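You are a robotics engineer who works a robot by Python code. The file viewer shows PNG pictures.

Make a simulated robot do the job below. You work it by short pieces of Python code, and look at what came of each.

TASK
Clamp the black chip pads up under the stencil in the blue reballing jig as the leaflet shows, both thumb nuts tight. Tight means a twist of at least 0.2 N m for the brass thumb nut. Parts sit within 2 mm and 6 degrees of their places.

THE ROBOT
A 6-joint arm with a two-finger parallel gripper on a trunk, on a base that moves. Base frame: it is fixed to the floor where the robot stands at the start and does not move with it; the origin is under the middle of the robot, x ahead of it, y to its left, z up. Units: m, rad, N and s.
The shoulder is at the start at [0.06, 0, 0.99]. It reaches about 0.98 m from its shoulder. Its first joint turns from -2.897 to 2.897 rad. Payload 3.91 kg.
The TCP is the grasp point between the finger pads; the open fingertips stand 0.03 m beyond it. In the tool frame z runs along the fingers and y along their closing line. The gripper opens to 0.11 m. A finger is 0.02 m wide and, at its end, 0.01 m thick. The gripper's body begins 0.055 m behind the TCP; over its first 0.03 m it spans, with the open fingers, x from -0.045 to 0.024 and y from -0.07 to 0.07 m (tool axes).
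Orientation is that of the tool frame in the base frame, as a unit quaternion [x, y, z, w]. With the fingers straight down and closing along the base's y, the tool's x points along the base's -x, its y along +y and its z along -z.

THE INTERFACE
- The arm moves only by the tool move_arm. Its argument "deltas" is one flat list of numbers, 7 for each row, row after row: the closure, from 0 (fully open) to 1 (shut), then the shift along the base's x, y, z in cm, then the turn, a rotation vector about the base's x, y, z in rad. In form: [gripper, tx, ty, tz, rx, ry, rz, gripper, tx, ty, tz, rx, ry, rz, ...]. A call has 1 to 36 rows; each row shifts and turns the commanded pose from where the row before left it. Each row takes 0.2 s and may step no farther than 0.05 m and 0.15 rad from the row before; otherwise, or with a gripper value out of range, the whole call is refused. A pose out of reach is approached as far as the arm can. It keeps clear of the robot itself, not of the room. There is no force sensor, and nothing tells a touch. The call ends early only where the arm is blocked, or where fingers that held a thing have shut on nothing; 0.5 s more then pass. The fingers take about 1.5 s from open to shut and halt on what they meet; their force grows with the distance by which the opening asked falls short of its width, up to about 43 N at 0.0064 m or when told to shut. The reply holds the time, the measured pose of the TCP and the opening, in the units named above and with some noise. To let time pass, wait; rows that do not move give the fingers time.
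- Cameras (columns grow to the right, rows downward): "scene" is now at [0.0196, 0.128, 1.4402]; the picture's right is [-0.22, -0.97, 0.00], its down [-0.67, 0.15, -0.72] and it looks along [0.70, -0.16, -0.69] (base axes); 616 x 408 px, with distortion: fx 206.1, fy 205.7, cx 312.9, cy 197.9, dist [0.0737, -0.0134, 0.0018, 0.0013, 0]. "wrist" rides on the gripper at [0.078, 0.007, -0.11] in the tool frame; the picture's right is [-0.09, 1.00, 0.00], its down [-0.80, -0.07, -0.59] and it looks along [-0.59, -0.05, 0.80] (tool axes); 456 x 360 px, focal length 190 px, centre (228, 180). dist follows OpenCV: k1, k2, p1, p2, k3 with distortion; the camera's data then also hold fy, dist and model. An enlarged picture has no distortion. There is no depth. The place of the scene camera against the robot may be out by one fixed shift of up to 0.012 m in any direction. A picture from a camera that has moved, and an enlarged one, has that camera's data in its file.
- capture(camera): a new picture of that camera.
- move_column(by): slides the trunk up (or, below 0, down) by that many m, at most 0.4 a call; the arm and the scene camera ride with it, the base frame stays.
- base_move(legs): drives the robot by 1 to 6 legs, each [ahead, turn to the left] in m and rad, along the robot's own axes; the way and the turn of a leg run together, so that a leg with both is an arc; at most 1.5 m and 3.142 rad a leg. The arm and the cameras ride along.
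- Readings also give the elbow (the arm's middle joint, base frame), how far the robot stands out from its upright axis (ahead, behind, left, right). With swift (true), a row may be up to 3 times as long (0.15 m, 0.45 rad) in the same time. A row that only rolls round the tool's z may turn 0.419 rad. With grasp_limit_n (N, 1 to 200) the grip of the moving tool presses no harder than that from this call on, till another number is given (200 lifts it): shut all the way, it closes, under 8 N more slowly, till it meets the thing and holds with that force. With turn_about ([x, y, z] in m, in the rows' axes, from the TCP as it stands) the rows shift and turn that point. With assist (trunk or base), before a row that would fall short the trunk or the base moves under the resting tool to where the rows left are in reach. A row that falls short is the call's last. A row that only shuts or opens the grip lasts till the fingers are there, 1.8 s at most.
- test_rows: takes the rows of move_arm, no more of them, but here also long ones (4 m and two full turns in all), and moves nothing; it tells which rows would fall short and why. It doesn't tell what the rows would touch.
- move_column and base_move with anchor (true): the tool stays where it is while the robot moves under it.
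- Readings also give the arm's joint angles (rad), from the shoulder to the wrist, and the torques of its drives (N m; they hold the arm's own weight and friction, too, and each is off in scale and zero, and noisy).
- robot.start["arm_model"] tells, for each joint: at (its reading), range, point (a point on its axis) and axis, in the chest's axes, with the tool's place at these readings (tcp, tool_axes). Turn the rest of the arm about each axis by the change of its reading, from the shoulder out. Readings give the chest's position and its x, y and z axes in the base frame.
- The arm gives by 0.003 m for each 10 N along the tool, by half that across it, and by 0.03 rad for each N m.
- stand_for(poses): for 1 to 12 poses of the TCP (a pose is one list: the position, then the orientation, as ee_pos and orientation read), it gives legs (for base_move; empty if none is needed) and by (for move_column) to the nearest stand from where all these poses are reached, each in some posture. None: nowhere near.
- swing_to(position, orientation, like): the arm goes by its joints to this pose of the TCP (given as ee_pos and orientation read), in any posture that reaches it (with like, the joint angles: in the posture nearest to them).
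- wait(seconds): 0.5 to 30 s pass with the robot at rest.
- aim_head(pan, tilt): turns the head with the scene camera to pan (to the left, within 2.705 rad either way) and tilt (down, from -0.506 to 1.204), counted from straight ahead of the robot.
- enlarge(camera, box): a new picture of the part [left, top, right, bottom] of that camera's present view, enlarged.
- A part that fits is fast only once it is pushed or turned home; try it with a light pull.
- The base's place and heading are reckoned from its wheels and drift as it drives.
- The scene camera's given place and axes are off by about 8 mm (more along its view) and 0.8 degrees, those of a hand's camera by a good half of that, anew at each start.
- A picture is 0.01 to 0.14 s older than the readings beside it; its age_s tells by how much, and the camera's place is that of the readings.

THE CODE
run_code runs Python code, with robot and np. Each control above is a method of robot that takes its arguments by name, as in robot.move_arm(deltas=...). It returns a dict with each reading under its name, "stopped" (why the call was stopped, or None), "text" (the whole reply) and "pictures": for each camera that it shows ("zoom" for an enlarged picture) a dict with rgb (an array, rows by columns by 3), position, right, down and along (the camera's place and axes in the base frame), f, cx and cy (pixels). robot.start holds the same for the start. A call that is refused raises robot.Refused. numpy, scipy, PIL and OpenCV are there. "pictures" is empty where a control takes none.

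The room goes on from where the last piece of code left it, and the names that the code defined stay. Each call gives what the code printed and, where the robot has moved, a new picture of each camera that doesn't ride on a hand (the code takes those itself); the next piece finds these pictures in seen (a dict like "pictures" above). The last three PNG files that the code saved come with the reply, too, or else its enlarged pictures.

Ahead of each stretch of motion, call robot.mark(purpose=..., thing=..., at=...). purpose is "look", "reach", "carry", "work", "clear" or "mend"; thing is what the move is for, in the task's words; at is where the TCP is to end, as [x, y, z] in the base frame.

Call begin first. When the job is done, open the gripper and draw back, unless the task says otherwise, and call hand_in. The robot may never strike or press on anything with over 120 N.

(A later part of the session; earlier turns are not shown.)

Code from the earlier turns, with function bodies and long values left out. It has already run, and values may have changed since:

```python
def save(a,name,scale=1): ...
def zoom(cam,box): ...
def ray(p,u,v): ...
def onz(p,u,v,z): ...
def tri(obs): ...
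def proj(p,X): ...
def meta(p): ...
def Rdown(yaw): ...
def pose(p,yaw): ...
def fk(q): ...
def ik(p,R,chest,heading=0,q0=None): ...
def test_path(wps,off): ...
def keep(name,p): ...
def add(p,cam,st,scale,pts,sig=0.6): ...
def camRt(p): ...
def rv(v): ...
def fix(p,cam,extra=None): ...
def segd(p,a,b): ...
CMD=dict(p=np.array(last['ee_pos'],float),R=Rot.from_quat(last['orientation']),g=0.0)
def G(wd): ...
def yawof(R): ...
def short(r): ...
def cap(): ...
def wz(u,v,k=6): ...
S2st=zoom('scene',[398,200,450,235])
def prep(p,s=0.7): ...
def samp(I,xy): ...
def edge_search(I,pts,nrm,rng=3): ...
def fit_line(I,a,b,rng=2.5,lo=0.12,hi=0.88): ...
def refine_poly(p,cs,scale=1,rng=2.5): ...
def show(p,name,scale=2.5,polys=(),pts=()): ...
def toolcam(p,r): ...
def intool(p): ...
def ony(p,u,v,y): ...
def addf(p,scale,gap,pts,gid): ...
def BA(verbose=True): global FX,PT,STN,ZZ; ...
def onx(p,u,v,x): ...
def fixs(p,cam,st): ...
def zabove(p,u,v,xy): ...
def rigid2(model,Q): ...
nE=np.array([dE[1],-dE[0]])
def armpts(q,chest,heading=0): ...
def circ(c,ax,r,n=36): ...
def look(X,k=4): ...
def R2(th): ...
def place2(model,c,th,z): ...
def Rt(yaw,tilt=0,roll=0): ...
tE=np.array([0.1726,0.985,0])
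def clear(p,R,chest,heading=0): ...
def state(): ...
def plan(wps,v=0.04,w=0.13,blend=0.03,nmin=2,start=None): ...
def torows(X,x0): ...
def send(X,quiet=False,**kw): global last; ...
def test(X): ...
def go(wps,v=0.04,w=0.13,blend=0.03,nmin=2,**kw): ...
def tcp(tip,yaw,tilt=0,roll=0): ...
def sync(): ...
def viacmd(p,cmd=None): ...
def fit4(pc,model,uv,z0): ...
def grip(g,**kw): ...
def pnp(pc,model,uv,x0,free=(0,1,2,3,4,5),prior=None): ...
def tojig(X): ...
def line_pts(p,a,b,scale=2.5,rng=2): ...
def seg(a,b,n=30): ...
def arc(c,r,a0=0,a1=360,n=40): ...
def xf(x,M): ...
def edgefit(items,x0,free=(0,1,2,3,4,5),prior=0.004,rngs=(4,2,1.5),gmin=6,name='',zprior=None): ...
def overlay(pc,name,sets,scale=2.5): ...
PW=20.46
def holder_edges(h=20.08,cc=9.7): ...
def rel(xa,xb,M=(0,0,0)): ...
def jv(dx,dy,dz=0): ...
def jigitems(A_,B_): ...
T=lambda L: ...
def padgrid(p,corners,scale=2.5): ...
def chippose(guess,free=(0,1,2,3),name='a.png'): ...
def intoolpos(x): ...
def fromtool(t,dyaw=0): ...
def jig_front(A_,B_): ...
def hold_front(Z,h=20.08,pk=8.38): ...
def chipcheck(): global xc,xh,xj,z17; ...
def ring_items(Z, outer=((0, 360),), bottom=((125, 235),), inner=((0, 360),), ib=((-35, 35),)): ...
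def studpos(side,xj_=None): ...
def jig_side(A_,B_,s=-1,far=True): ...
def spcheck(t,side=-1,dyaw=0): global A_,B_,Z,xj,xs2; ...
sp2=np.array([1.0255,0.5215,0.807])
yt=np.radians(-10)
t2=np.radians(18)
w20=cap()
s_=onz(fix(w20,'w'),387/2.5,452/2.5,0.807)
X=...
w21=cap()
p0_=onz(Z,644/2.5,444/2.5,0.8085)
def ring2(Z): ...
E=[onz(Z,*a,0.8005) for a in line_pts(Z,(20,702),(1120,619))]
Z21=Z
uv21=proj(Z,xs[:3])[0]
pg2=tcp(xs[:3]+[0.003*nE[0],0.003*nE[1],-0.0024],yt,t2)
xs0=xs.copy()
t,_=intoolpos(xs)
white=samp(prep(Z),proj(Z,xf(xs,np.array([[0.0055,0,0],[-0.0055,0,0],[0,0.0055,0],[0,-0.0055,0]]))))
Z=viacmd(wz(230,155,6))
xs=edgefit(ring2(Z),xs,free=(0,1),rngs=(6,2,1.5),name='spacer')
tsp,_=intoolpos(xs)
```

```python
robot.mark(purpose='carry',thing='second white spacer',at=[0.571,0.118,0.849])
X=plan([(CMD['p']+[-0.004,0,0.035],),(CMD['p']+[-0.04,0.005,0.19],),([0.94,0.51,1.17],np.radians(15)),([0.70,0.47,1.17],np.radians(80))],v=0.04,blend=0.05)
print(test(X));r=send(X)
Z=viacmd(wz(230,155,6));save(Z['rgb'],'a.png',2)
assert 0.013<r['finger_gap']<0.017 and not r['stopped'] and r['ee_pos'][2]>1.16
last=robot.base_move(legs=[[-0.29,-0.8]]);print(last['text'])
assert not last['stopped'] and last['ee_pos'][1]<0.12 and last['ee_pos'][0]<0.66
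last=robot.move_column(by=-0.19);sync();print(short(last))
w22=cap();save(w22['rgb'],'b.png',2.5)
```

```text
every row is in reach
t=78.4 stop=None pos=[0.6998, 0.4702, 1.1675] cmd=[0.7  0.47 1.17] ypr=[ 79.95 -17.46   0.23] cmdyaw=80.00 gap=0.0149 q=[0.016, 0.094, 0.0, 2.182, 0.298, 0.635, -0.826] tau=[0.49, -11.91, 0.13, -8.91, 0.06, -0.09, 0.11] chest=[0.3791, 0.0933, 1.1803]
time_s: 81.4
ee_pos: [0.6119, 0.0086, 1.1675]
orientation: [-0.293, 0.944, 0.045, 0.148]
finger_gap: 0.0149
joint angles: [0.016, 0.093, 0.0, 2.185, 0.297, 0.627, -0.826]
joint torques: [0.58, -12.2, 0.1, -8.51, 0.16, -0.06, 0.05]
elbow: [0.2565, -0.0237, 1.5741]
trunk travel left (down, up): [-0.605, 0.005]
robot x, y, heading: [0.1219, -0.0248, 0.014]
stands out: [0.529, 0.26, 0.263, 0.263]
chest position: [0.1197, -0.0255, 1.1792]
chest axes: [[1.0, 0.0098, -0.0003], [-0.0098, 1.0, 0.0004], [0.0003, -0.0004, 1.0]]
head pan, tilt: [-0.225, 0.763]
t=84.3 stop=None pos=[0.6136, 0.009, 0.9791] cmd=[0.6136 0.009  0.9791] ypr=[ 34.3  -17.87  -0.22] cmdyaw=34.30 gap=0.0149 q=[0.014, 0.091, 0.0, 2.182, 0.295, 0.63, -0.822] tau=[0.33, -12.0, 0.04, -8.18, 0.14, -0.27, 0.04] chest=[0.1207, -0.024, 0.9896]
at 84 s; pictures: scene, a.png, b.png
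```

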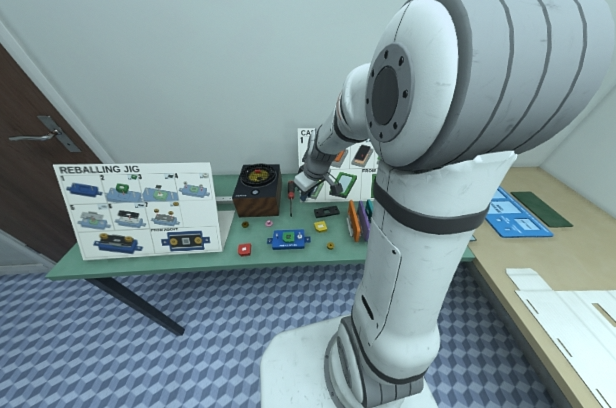

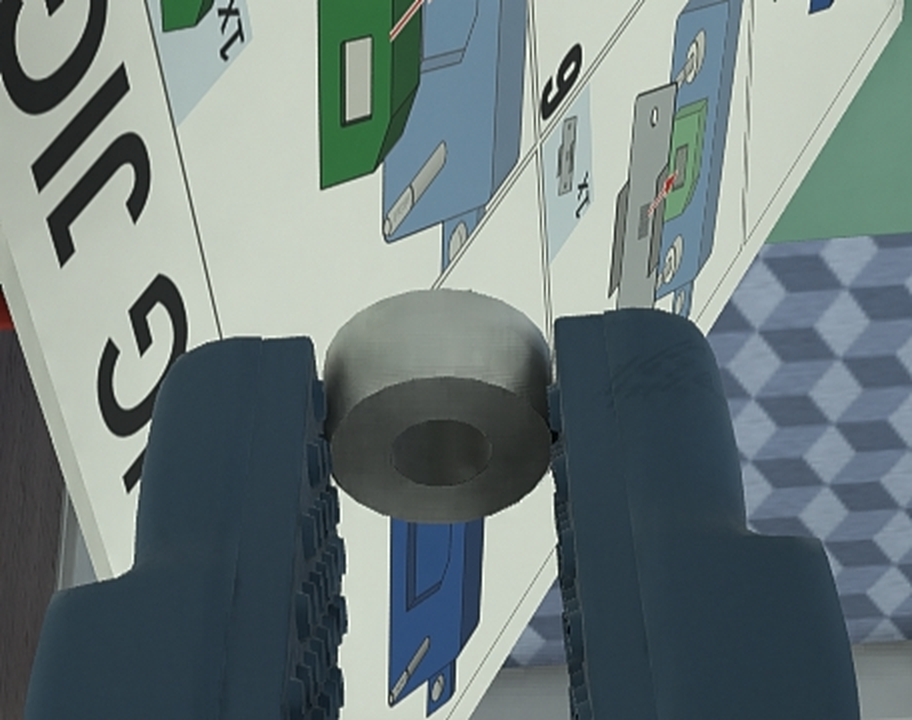

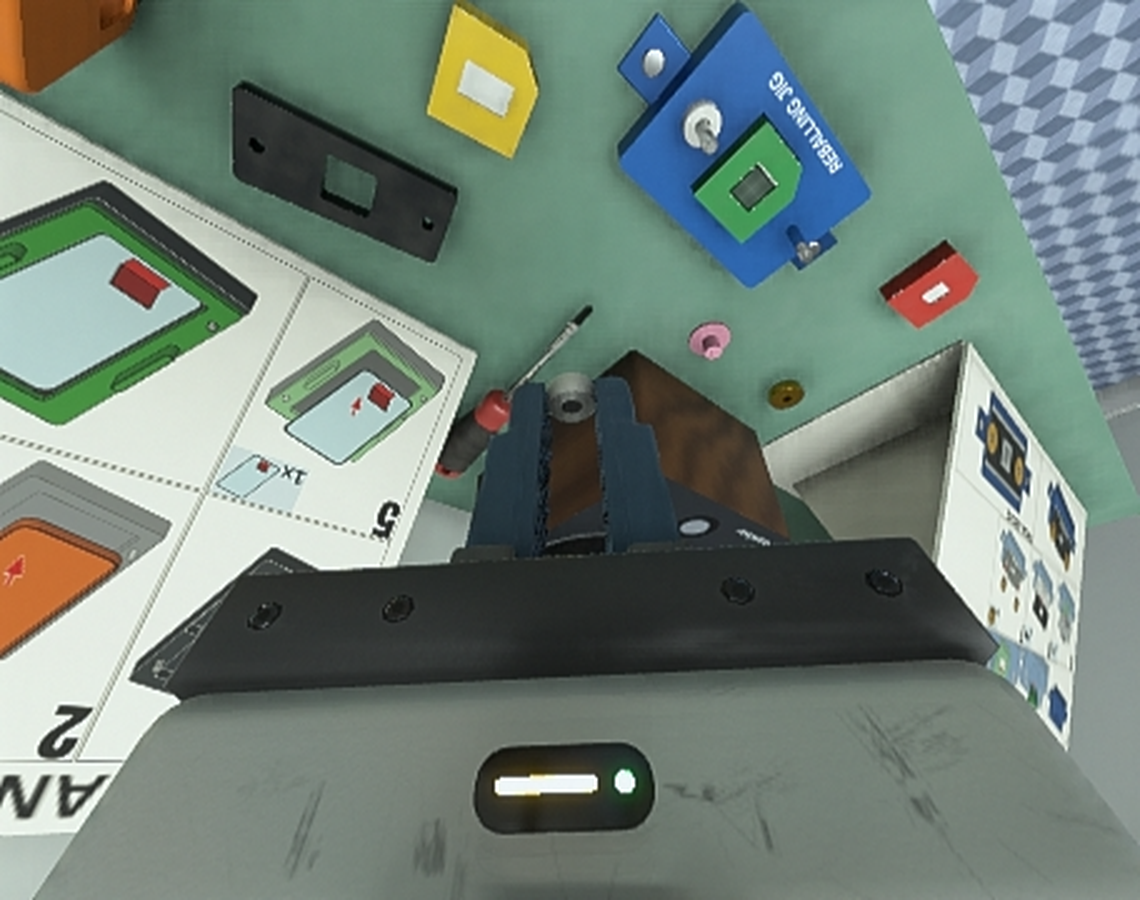

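```python
cmd22=dict(CMD)
J=viacmd(wz(298,60,3));C22=viacmd(wz(138,68,4))
full=[(J,seg((36,-50,0),(36,50,0))),(J,seg((-36,-50,0),(-36,50,0))),(J,seg((-30,-56,0),(30,-56,0))),(J,seg((14,56,0),(30,56,0))),(J,seg((-30,56,0),(-14,56,0)))]
c0=onz(viacmd(w22),754/2.5,187/2.5,0.8235);print(c0)
xj=edgefit(full,[*c0[:2],0.816,np.radians(-10.3),0,0],rngs=(7,3,1.5),name='jig');overlay(J,'a.png',[(xj,[m for _,m in full])]);save(C22['rgb'],'b.png',2.5)
```

```text
[0.5677 0.088  0.8235]
jig [0.56818, 0.08843, 0.8152] [-10.13  -0.01   0.09] [] res [(30, 0.06, 0.07), (30, -0.02, 0.11), (30, -0.01, 0.08), (30, 0.04, 0.06), (30, -0.01, 0.08)]
at 84 s; pictures: a.png, b.png
```

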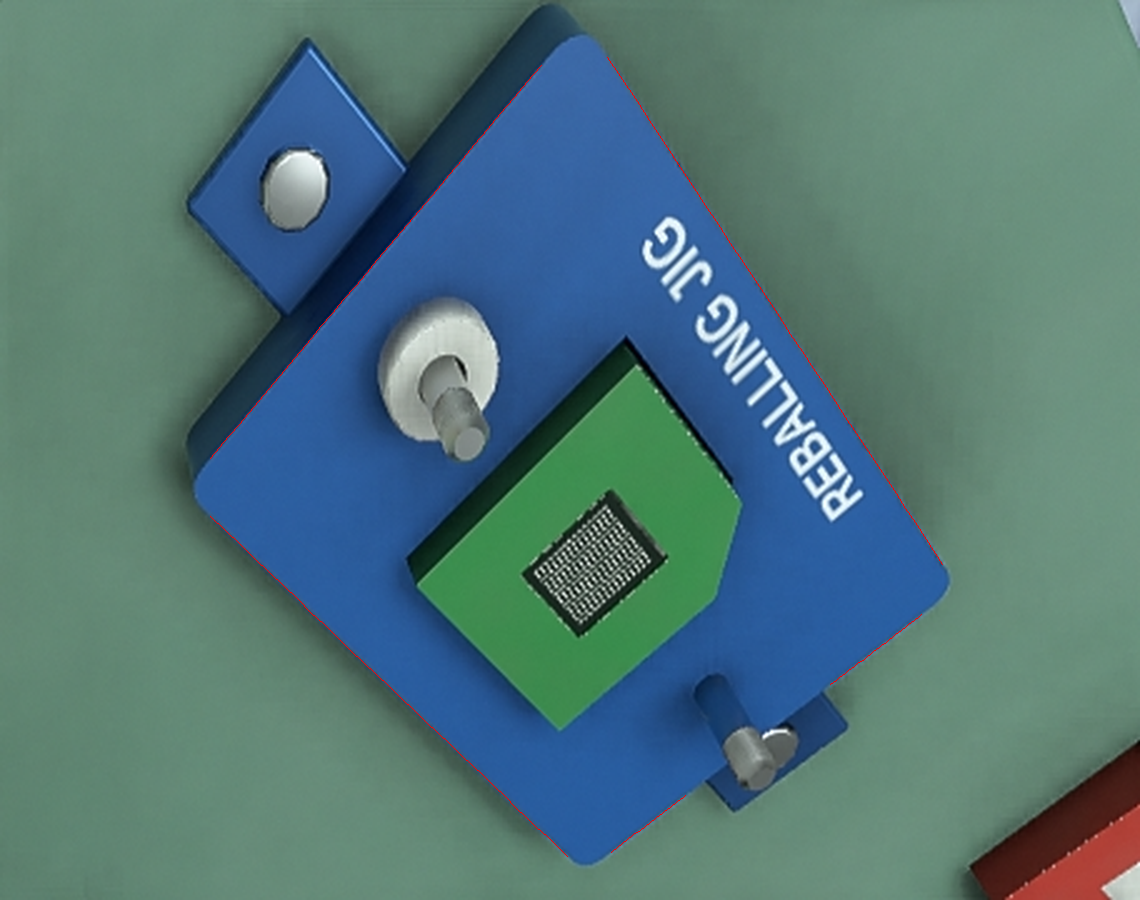

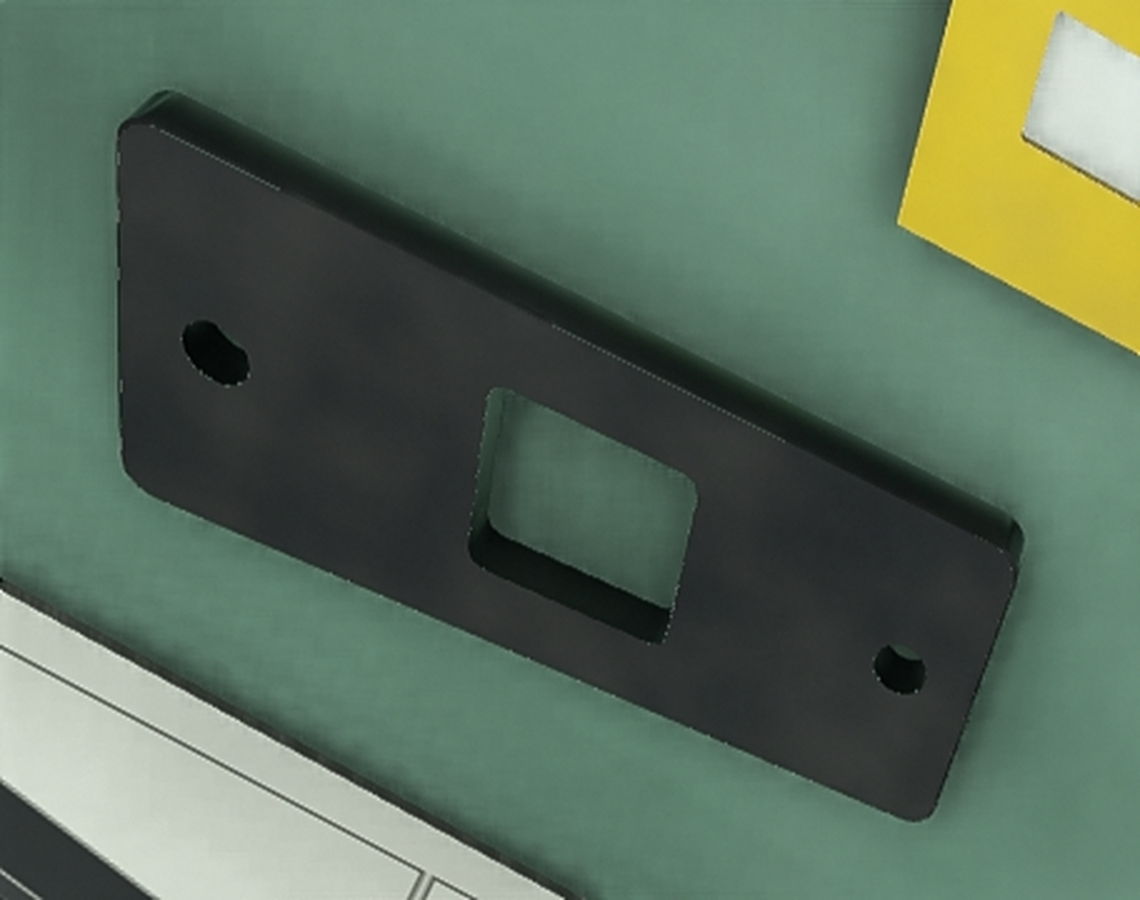

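```python
xjn=xj.copy();xjn[4:]=0
y90=xjn[3]+np.pi/2;tsp=np.array([1.9,0,26.4])
ps=studpos(1,xjn)+[0,0,0.008]-Rt(y90,t2).apply(tsp/1000)
robot.mark(purpose='carry',thing='second white spacer',at=[float(a) for a in ps-[0,0,0.028]])
X=plan([(ps+[0.002,-0.01,0.04],y90),(ps+[0,0,0.02],),(ps+[0,0,0.004],)],v=0.028,blend=0.015);print(test(X));r=send(X)
A_=viacmd(wz(228,120,2.2));B_=viacmd(wz(228,100,3.2));Z=viacmd(wz(230,155,6))
def jig_far(A_,B_): return [(A_,seg((36,-50,0),(36,25,0))),(A_,seg((-36,-50,0),(-36,25,0))),(A_,seg((-30,-56,0),(30,-56,0))),(A_,seg((-32,56,0),(-27,56,0),6)),(B_,seg((36,-45,0),(36,25,0))),(B_,seg((-36,-45,0),(-36,25,0))),(B_,arc((0,-40,28),2.0,n=24))]
xj=edgefit(jig_far(A_,B_),xjn,rngs=(9,4,1.5),name='jig');overlay(A_,'a.png',[(xj,[m for _,m in jig_far(A_,B_)])])
xs2=edgefit(ring2(Z),np.r_[fromtool(tsp),xs[6:]],free=(0,1),name='spacer');print(intoolpos(xs2),'bottom in jig',rel(xs2,xj,(0,0,-0.008)))
overlay(Z,'b.png',[(xj,[arc((0,40,0),3),arc((0,40,17),3),arc((0,40,28),2)]),(xs2,[m for _,m in ring_items(Z,ib=())])])
```

```text
every row is in reach
t=86.7 stop=None pos=[0.5727, 0.1222, 0.8801] cmd=[0.5741 0.1216 0.8809] ypr=[ 79.75 -18.06  -0.1 ] cmdyaw=79.87 gap=0.0149 q=[-0.204, 0.298, 0.0, 2.253, 0.588, 0.543, -1.681] tau=[0.48, -15.38, 0.06, -6.45, 0.17, 0.0, 0.04] chest=[0.1206, -0.0239, 0.9896]
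jig [0.56912, 0.09065, 0.80911] [-10.21  -2.62  -0.01] [] res [(24, -0.04, 0.06), (20, -0.07, 0.38), (25, 0.0, 0.08), (18, 0.12, 0.63), (8, 0.05, 0.36)]
spacer [0.57524, 0.12789, 0.8552] [79.87  0.    0.  ] [0.0077 0.0035 0.0082] res [(40, 0.18, 0.43), (39, 0.04, 0.41)]
(array([ 1.82, -0.01, 26.43]), 0.0) bottom in jig (array([ 1.17, 37.73, 38.08]), array([90.08, -0.01,  2.62]))
at 87 s; pictures: scene, a.png, b.png
```

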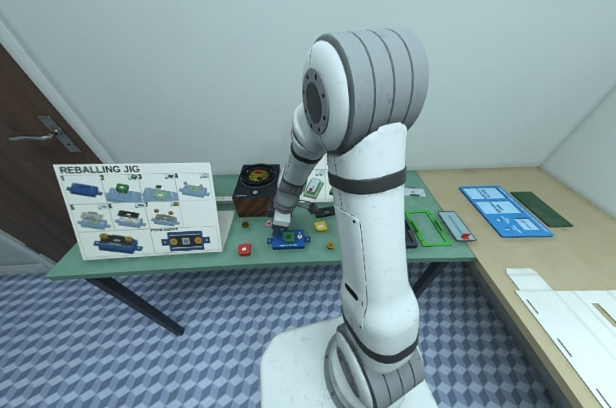

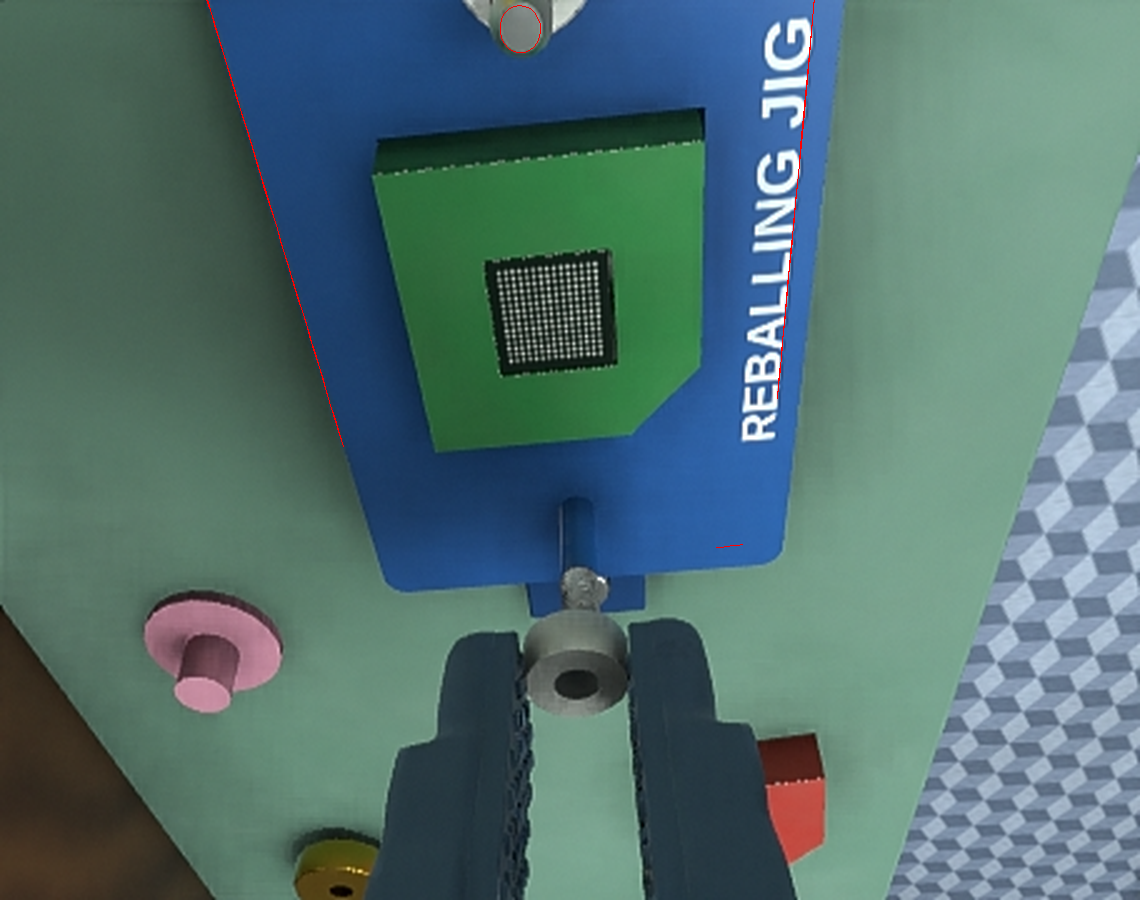

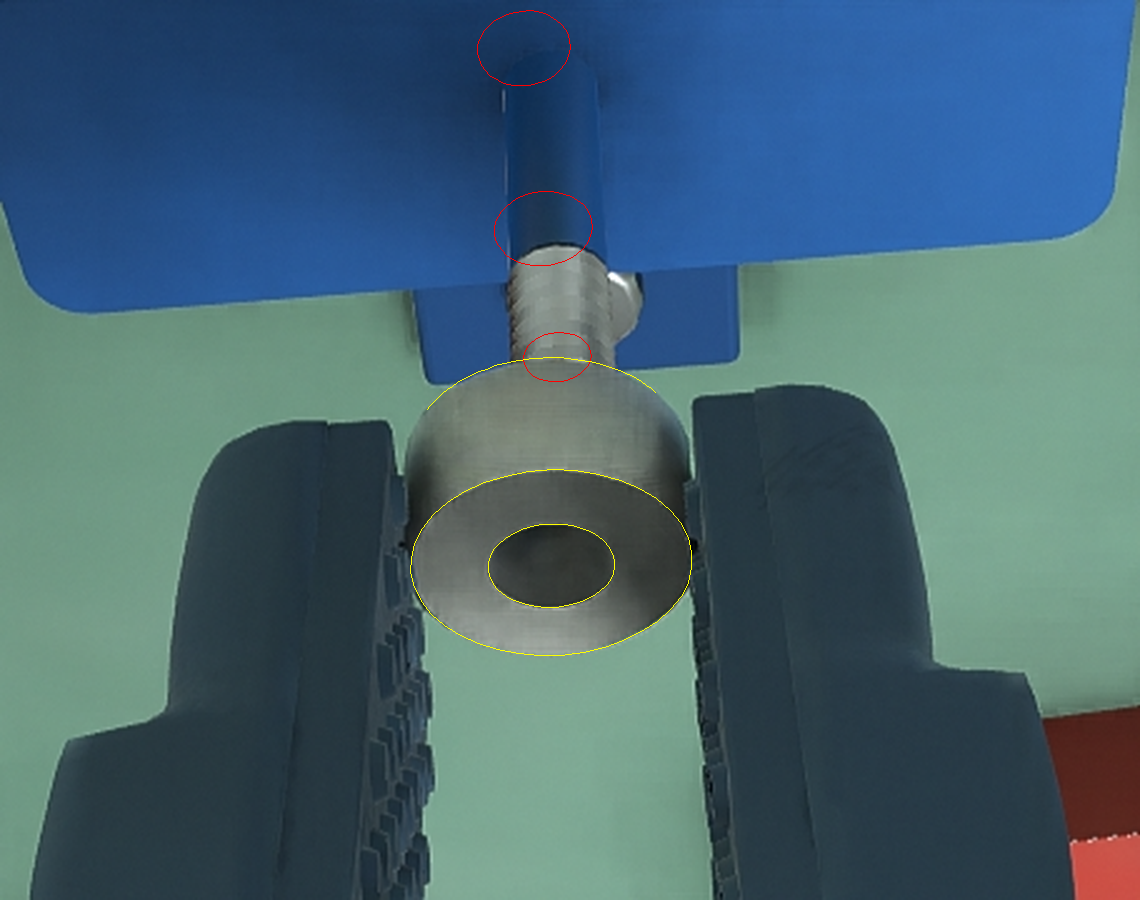

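```python
def jig_far(A_,B_,Z): return [(A_,seg((36,-40,0),(36,50,0))),(A_,seg((-36,-40,0),(-36,50,0))),(B_,seg((36,-25,0),(36,48,0))),(B_,seg((-36,-25,0),(-36,48,0))),(A_,arc((0,-40,28),2.0,n=24)),(Z,seg((-31,56,0),(-14,56,0),20)),(Z,seg((14,56,0),(31,56,0),20)),(A_,seg((-19,-PW,0),(19,-PW,0)))]
xj=edgefit(jig_far(A_,B_,Z),xjn,rngs=(4,3,1.5,1.2),name='jig');overlay(A_,'a.png',[(xj,[m for _,m in jig_far(A_,B_,Z)])])
print('bottom in jig',rel(xs2,xj,(0,0,-0.008)))
overlay(Z,'b.png',[(xj,[arc((0,40,0),3),arc((0,40,17),3),arc((0,40,28),2)]),(xs2,[m for _,m in ring_items(Z,ib=())])])
```

```text
jig [0.56703, 0.08841, 0.81629] [-10.17  -0.03  -0.07] [] res [(28, -0.04, 0.06), (26, 0.01, 0.08), (30, -0.03, 0.08), (30, -0.02, 0.09), (17, -0.05, 0.2), (20, 0.02, 0.08), (20, -0.04, 0.1), (30, 0.02, 0.08)]
bottom in jig (array([ 1.13, 40.27, 30.95]), array([90.04, -0.07,  0.03]))
at 87 s; pictures: a.png, b.png
```

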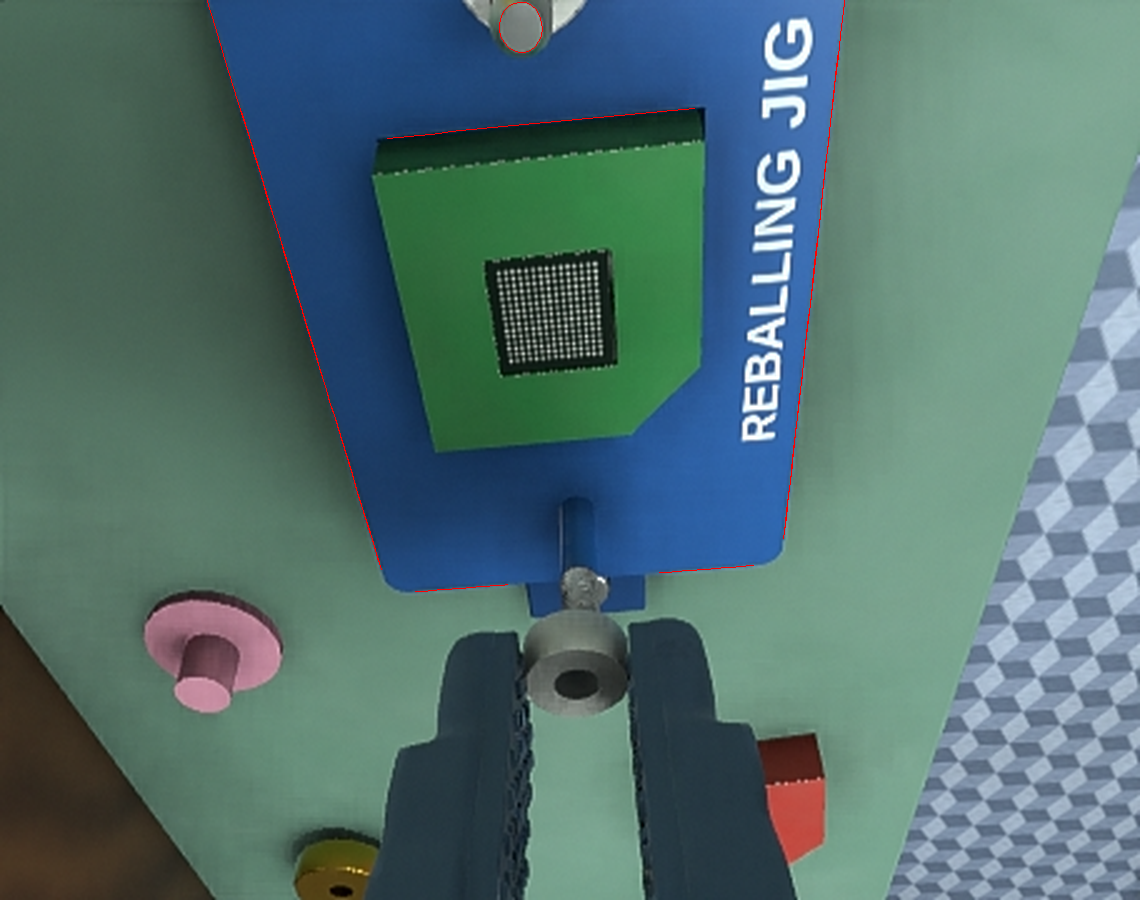

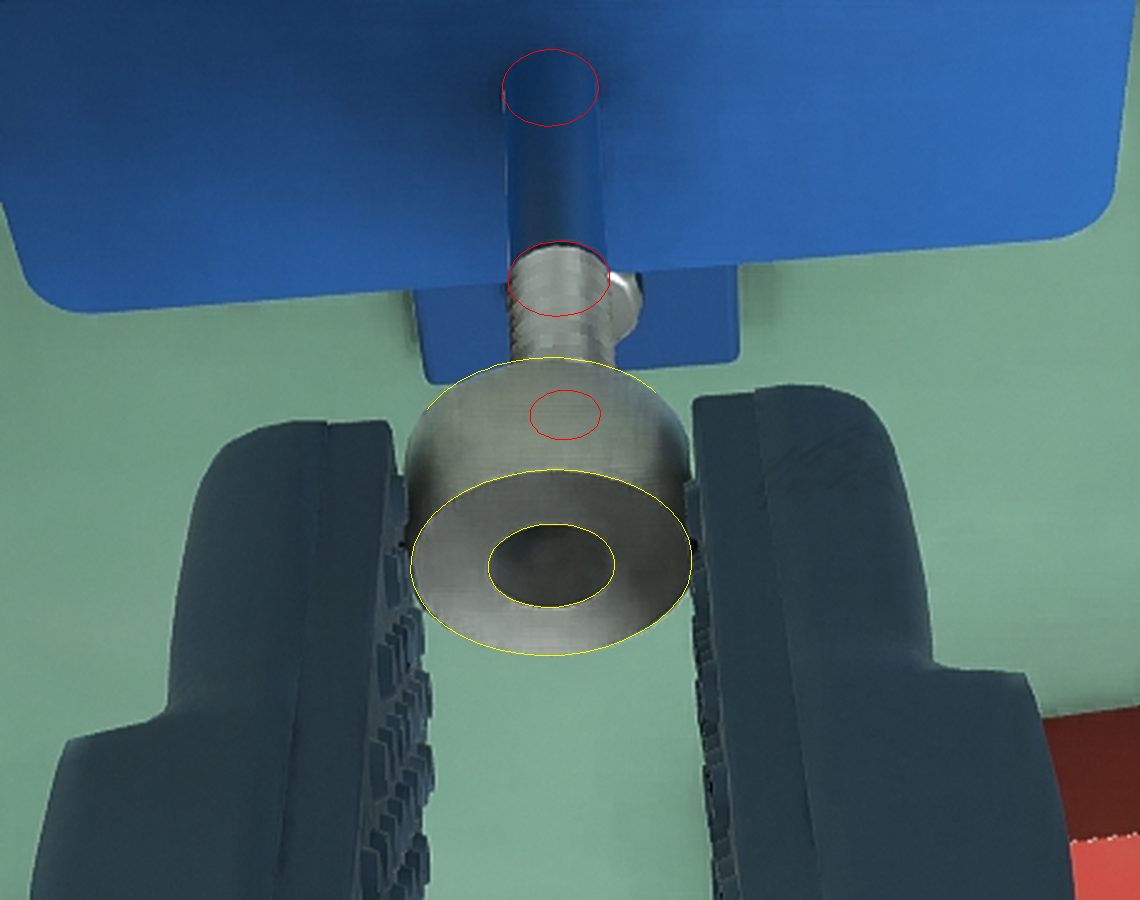

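```python
p=CMD['p']+jv(-0.95,-0.22)
r=go([(p+[0,0,-0.0012],),(p+[0,0,-0.0105],)],v=0.004,blend=0.001)
def spcheck2():
    global xj,xs2,A_,B_,Z
    A_=viacmd(wz(228,120,2.2));B_=viacmd(wz(228,115,3.0));Z=viacmd(wz(230,155,6))
    it=[(A_,seg((36,-40,0),(36,40,0))),(A_,seg((-36,-40,0),(-36,40,0))),(B_,seg((36,-25,0),(36,40,0))),(B_,seg((-36,-25,0),(-36,40,0))),(A_,arc((0,-40,28),2.0,n=24)),(A_,seg((-19,-PW,0),(19,-PW,0))),(Z,seg((-31,56,0),(-26,56,0),10)),(Z,seg((27,56,0),(31,56,0),10))]
    xj=edgefit(it,xj,rngs=(4,3,1.5,1.2),name='jig')
    xs2=edgefit(ring_items(Z,outer=((120,240),(30,60),(-60,-30)),bottom=(),inner=((110,250),),ib=()),np.r_[fromtool(tsp),xs[6:]],free=(0,1),name='spacer');print(intoolpos(xs2),'bottom in jig',rel(xs2,xj,(0,0,-0.008)))
    overlay(Z,'b.png',[(xj,[arc((0,40,28),2)]),(xs2,[m for _,m in ring_items(Z,ib=())])])
spcheck2()
```

```text
t=87.9 stop=None pos=[0.5725, 0.1218, 0.8689] cmd=[0.5731 0.1215 0.8704] ypr=[ 79.75 -18.06  -0.1 ] cmdyaw=79.87 gap=0.0149 q=[-0.206, 0.318, 0.0, 2.264, 0.618, 0.517, -1.714] tau=[-0.06, -15.4, 0.07, -6.19, 0.12, 0.05, 0.06] chest=[0.1207, -0.024, 0.9896]
jig [0.56768, 0.0881, 0.81632] [-10.14  -0.04  -0.05] [] res [(29, -0.01, 0.1), (27, 0.01, 0.1), (30, -0.02, 0.07), (29, -0.03, 0.08), (24, -0.1, 0.16), (30, 0.07, 0.08), (10, -0.01, 0.08), (10, -0.02, 0.09)]
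spacer [0.57427, 0.12785, 0.8447] [79.87  0.    0.  ] [0.0077 0.0035 0.0082] res [(40, 0.41, 0.26), (40, 0.34, 0.29), (40, 0.41, 0.54), (40, 0.05, 0.35)]
(array([ 1.81, -0.01, 26.43]), 0.0) bottom in jig (array([-0.49, 40.27, 20.41]), array([90.01, -0.05,  0.04]))
at 88 s; pictures: scene, b.png
```

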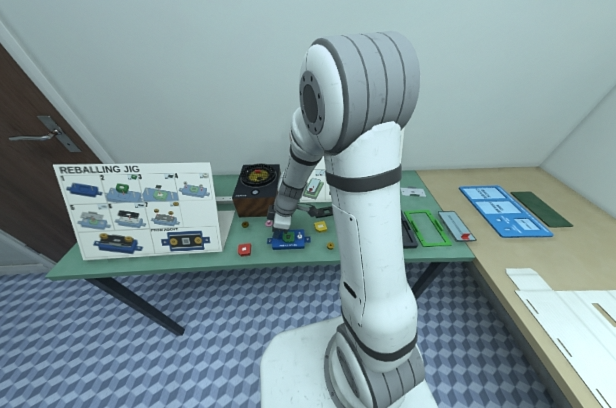

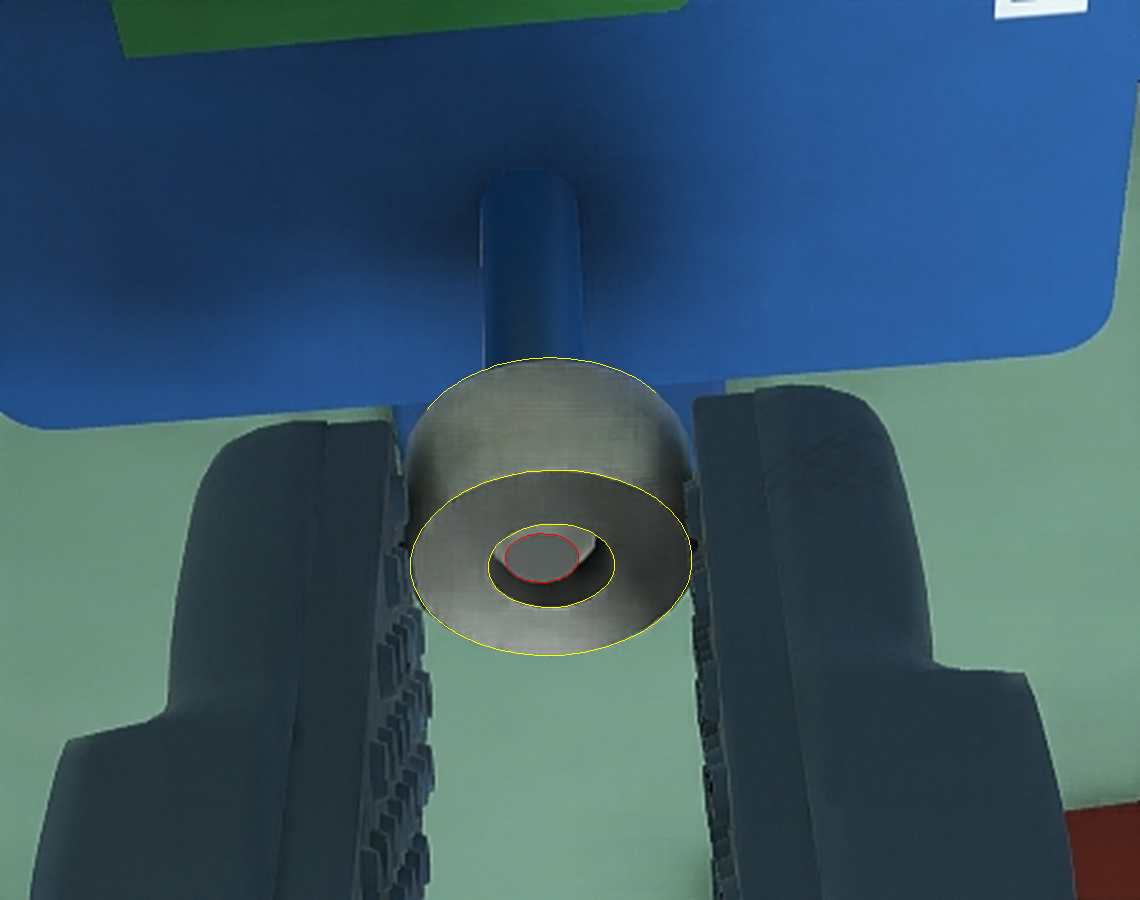

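```python
r=go([(CMD['p']+jv(0.25,-0.15,-20.1),)],v=0.008)
spcheck2()
robot.mark(purpose='clear',thing='second white spacer',at=[0.573,0.121,0.9])
r=grip(G(0.024))
Z=viacmd(wz(230,140,3.5));save(Z['rgb'],'a.png',2.5)
fs=fix(S2st,'s')
Q=np.array([onz(fs,u/2,v/2,0.800) for u,v in [(303,295),(826,332),(910,536),(366,496),(386,397),(813,428),(462,306),(669,321),(530,509),(748,525)]]);print(Q)
print(np.linalg.norm(Q[:4]-np.roll(Q[:4],1,0),axis=1),np.linalg.norm(Q[4]-Q[5]),'tab top',zabove(fs,548/2,473/2,Q[8]),zabove(fs,687/2,286/2,Q[7]))
cst=Q[4:6].mean(0);d=Q[4]-Q[5];yst=np.arctan2(-d[0],d[1]);print(cst,np.degrees(yst))
l2=onz(fs,262/2,637/2,0.8);print('leaflet2 corner',l2,(l2-cst)@tE,(l2-cst)[:2]@nE)
Sx=zoom('scene',[395,165,445,210]);show(Sx,'c.png',2,[proj(fix(Sx,'s'),Q[:4])])
```

```text
t=89.2 stop=None pos=[0.5721, 0.1221, 0.8495] cmd=[0.5733 0.1213 0.8503] ypr=[ 79.75 -18.06  -0.1 ] cmdyaw=79.87 gap=0.0149 q=[-0.204, 0.363, 0.0, 2.272, 0.679, 0.473, -1.784] tau=[0.36, -15.91, 0.02, -5.79, 0.1, 0.07, 0.05] chest=[0.1207, -0.024, 0.9896]
jig [0.56738, 0.08814, 0.8159] [-10.12  -0.03  -0.06] [] res [(30, -0.02, 0.07), (29, 0.03, 0.09), (30, 0.0, 0.08), (30, -0.04, 0.08), (21, -0.0, 0.21), (30, -0.03, 0.09), (10, 0.03, 0.09), (10, -0.03, 0.12)]
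spacer [0.57452, 0.12765, 0.8246] [79.87  0.    0.  ] [0.0077 0.0035 0.0082] res [(38, 0.47, 0.29), (40, 0.27, 0.24), (40, 0.19, 0.19), (40, 0.06, 0.43)]
(array([ 1.82, -0.04, 26.43]), 0.0) bottom in jig (array([ 0.09, 40.14,  0.74]), array([89.99, -0.06,  0.03]))
t=89.8 stop=None pos=[0.5723, 0.122, 0.8493] cmd=[0.5733 0.1213 0.8503] ypr=[ 79.92 -17.75  -0.15] cmdyaw=79.87 gap=0.0238 q=[-0.208, 0.365, 0.0, 2.271, 0.667, 0.473, -1.77] tau=[0.44, -15.44, 0.16, -5.76, 0.16, 0.2, 0.03] chest=[0.1207, -0.0241, 0.9896]
[[ 0.7442 -0.4589  0.8   ]
 [ 0.7125 -0.5535  0.8   ]
 [ 0.6638 -0.5366  0.8   ]
 [ 0.6955 -0.4422  0.8   ]
 [ 0.7168 -0.4599  0.8   ]
 [ 0.6914 -0.5355  0.8   ]
 [ 0.7346 -0.4878  0.8   ]
 [ 0.722  -0.5252  0.8   ]
 [ 0.6857 -0.4706  0.8   ]
 [ 0.673  -0.5085  0.8   ]]
[0.0515 0.0997 0.0515 0.0996] 0.07977796253798884 tab top [ 0.686  -0.4705  0.8103] [ 0.7222 -0.525   0.81  ]
[ 0.7041 -0.4977  0.8   ] -18.575349810335112
leaflet2 corner [ 0.6697 -0.4045  0.8   ] 0.08585457041781999 -0.049974331758424834
at 90 s; pictures: scene, b.png, a.png, c.png
```

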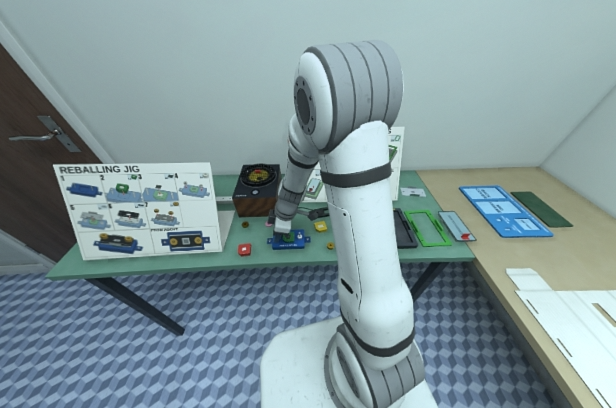

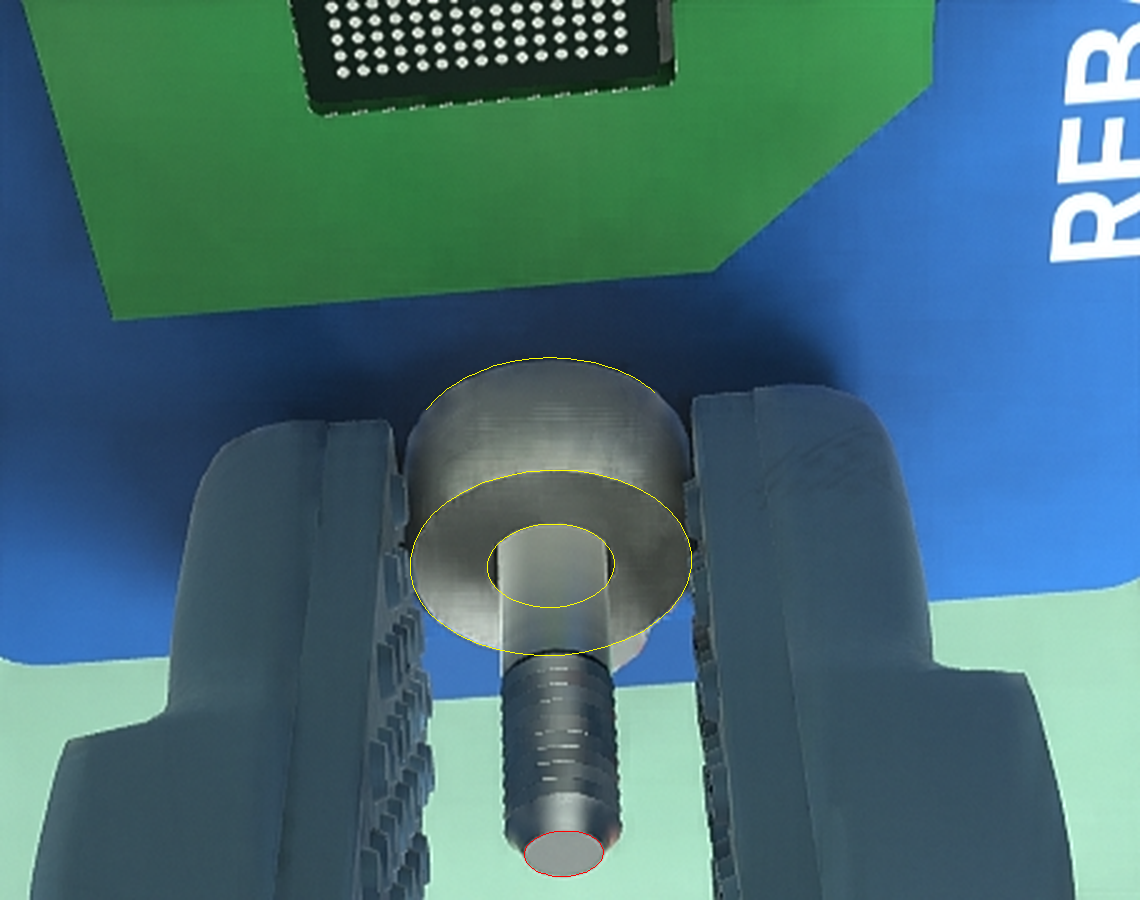

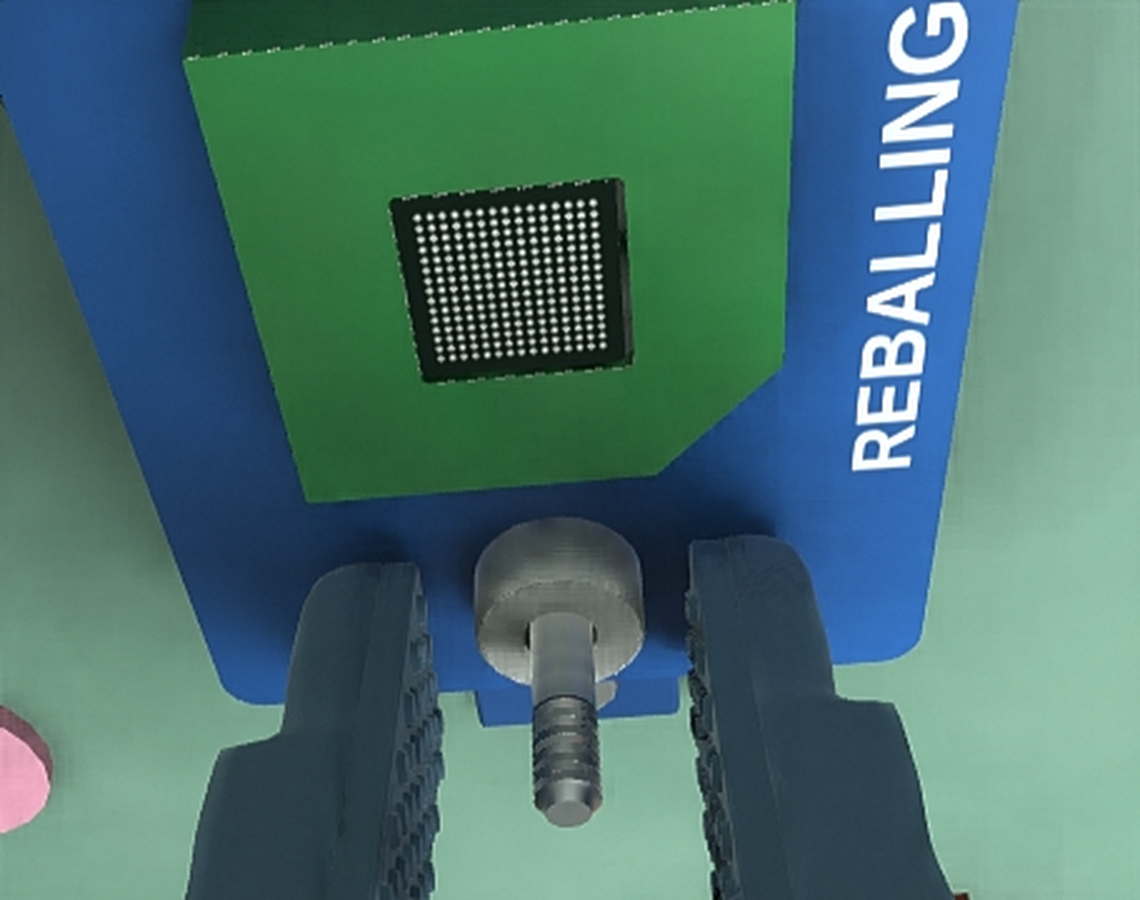

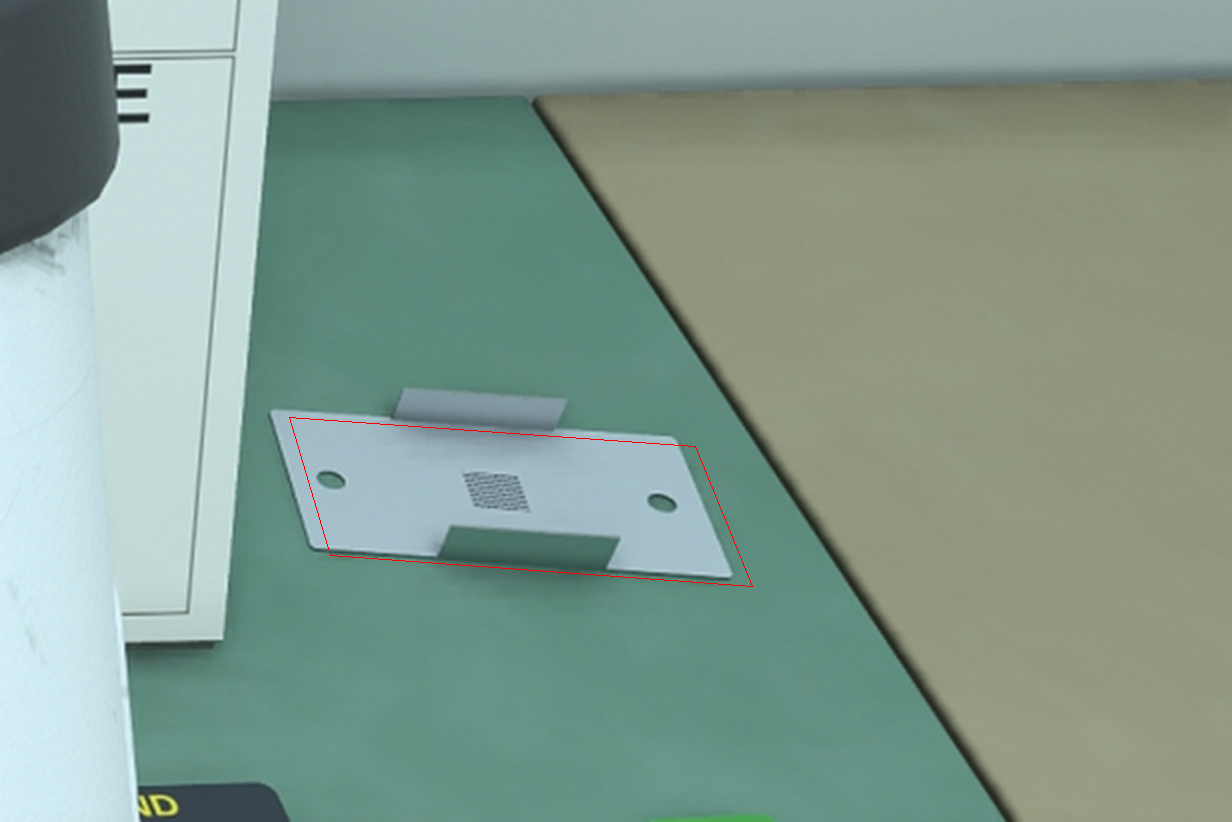

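```python
fs=fix(Sx,'s');Q2=np.array([onz(fs,u/2,v/2,0.800) for u,v in [(331,480),(662,503)]]);cst=Q2.mean(0);d=Q2[0]-Q2[1];yst=np.arctan2(-d[0],d[1]);print(cst,np.degrees(yst))
robot.mark(purpose='reach',thing='stencil',at=[float(cst[0]),float(cst[1]),0.833])
X=plan([(CMD['p']+[0,-0.002,0.05],),([0.575,0.02,0.965],None,None,np.radians(10)),([0.60,-0.25,0.965],yst+np.pi/2,G(0.07),0),([0.645,-0.45,0.945],),([*cst[:2],0.905],),([*cst[:2],0.852],)],v=0.042,blend=0.035)
print(test(X),len(X));r=send(X)
A_=viacmd(wz(230,145,1.9));save(A_['rgb'],'a.png',2.5)
```

```text
[ 0.7079 -0.4947  0.8   ] -18.413782802737373
every row is in reach 21
t=94.5 stop=None pos=[0.7062, -0.4957, 0.8503] cmd=[ 0.7079 -0.4947  0.852 ] ypr=[71.61  0.29 -0.21] cmdyaw=71.59 gap=0.0693 q=[0.74, 0.988, 0.0, 1.021, -0.002, 1.129, -1.979] tau=[0.22, -29.63, 0.11, -9.39, -0.09, 0.05, 0.1] chest=[0.1207, -0.0241, 0.9896]
at 94 s; pictures: scene, a.png
```

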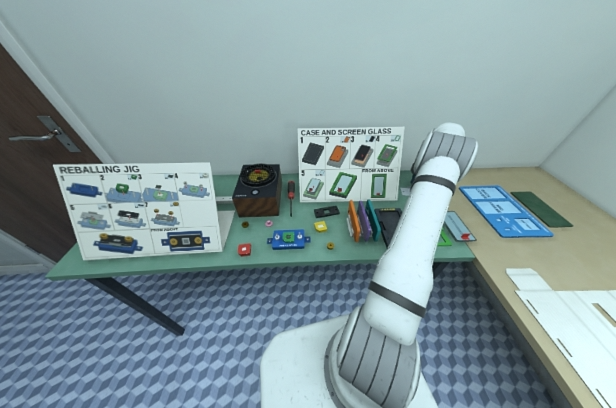

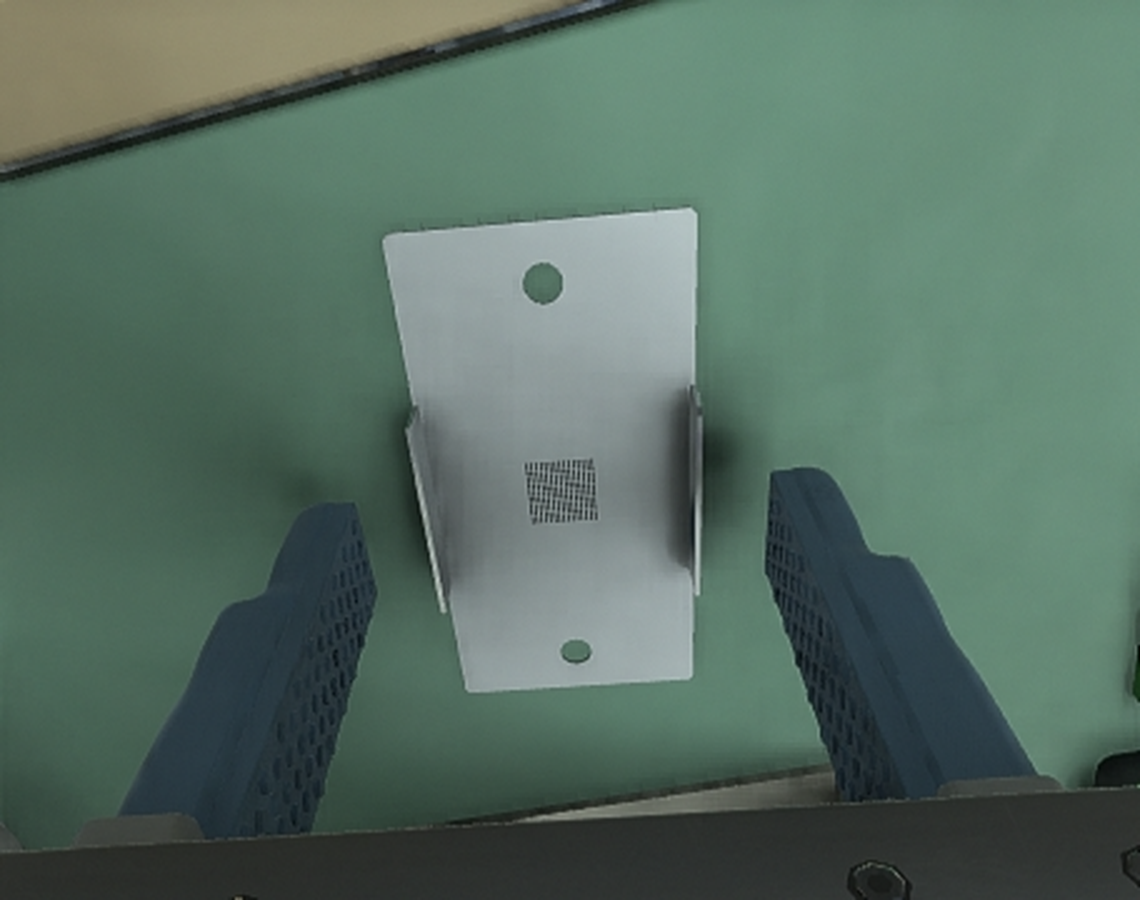

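```python
def plate_views():
    return viacmd(wz(224,112,3.6)),viacmd(wz(232,178,4.5))
def plate_items(N,F,nh=(0,360),fh=(0,360),L=50):
    return [(N,lambda x:seg((-20,-x[8]*1000,0),(20,-x[8]*1000,0))),(N,lambda x:seg((x[6]*1000,-45,0),(x[6]*1000,-24,0))),(N,lambda x:seg((-x[6]*1000,-45,0),(-x[6]*1000,-24,0))),(N,lambda x:arc((0,-40,0),x[7]*1000,*nh)),
            (F,lambda x:seg((-18,x[8]*1000,0),(18,x[8]*1000,0))),(F,lambda x:seg((x[6]*1000,32,0),(x[6]*1000,45,0),15)),(F,lambda x:seg((-x[6]*1000,32,0),(-x[6]*1000,45,0),15)),(F,lambda x:arc((0,40,0),x[7]*1000,*fh))]
N,F=plate_views()
Q2=np.array([onz(A_,u/2.5,v/2.5,0.801) for u,v in [(576,651),(543,283)]]);d=Q2[0]-Q2[1]
xt=edgefit(plate_items(N,F),[*Q2.mean(0),np.arctan2(-d[0],d[1]),0,0,0.0258,0.0035,0.05],free=range(9),name='stencil');print(xt[6:]*1000,intoolpos(xt))
overlay(N,'a.png',[(xt,[m for _,m in plate_items(N,F)])]);overlay(F,'b.png',[(xt,[m for _,m in plate_items(N,F)])])
Zs=wz(228,152,6);save(Zs['rgb'],'c.png',2.5)
```

```text
stencil [0.70932, -0.4927, 0.80173] [-18.59  -0.02   0.11] [0.026  0.0034 0.05  ] res [(30, 0.03, 0.09), (30, -0.01, 0.11), (30, -0.06, 0.14), (40, -0.02, 0.15), (30, 0.06, 0.11), (15, -0.11, 0.12), (15, 0.04, 0.05), (40, 0.02, 0.11)]
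[25.9665  3.4048 50.0187] (array([-2.39, -0.69, 50.27]), -90.18)
at 94 s; pictures: a.png, b.png, c.png
```

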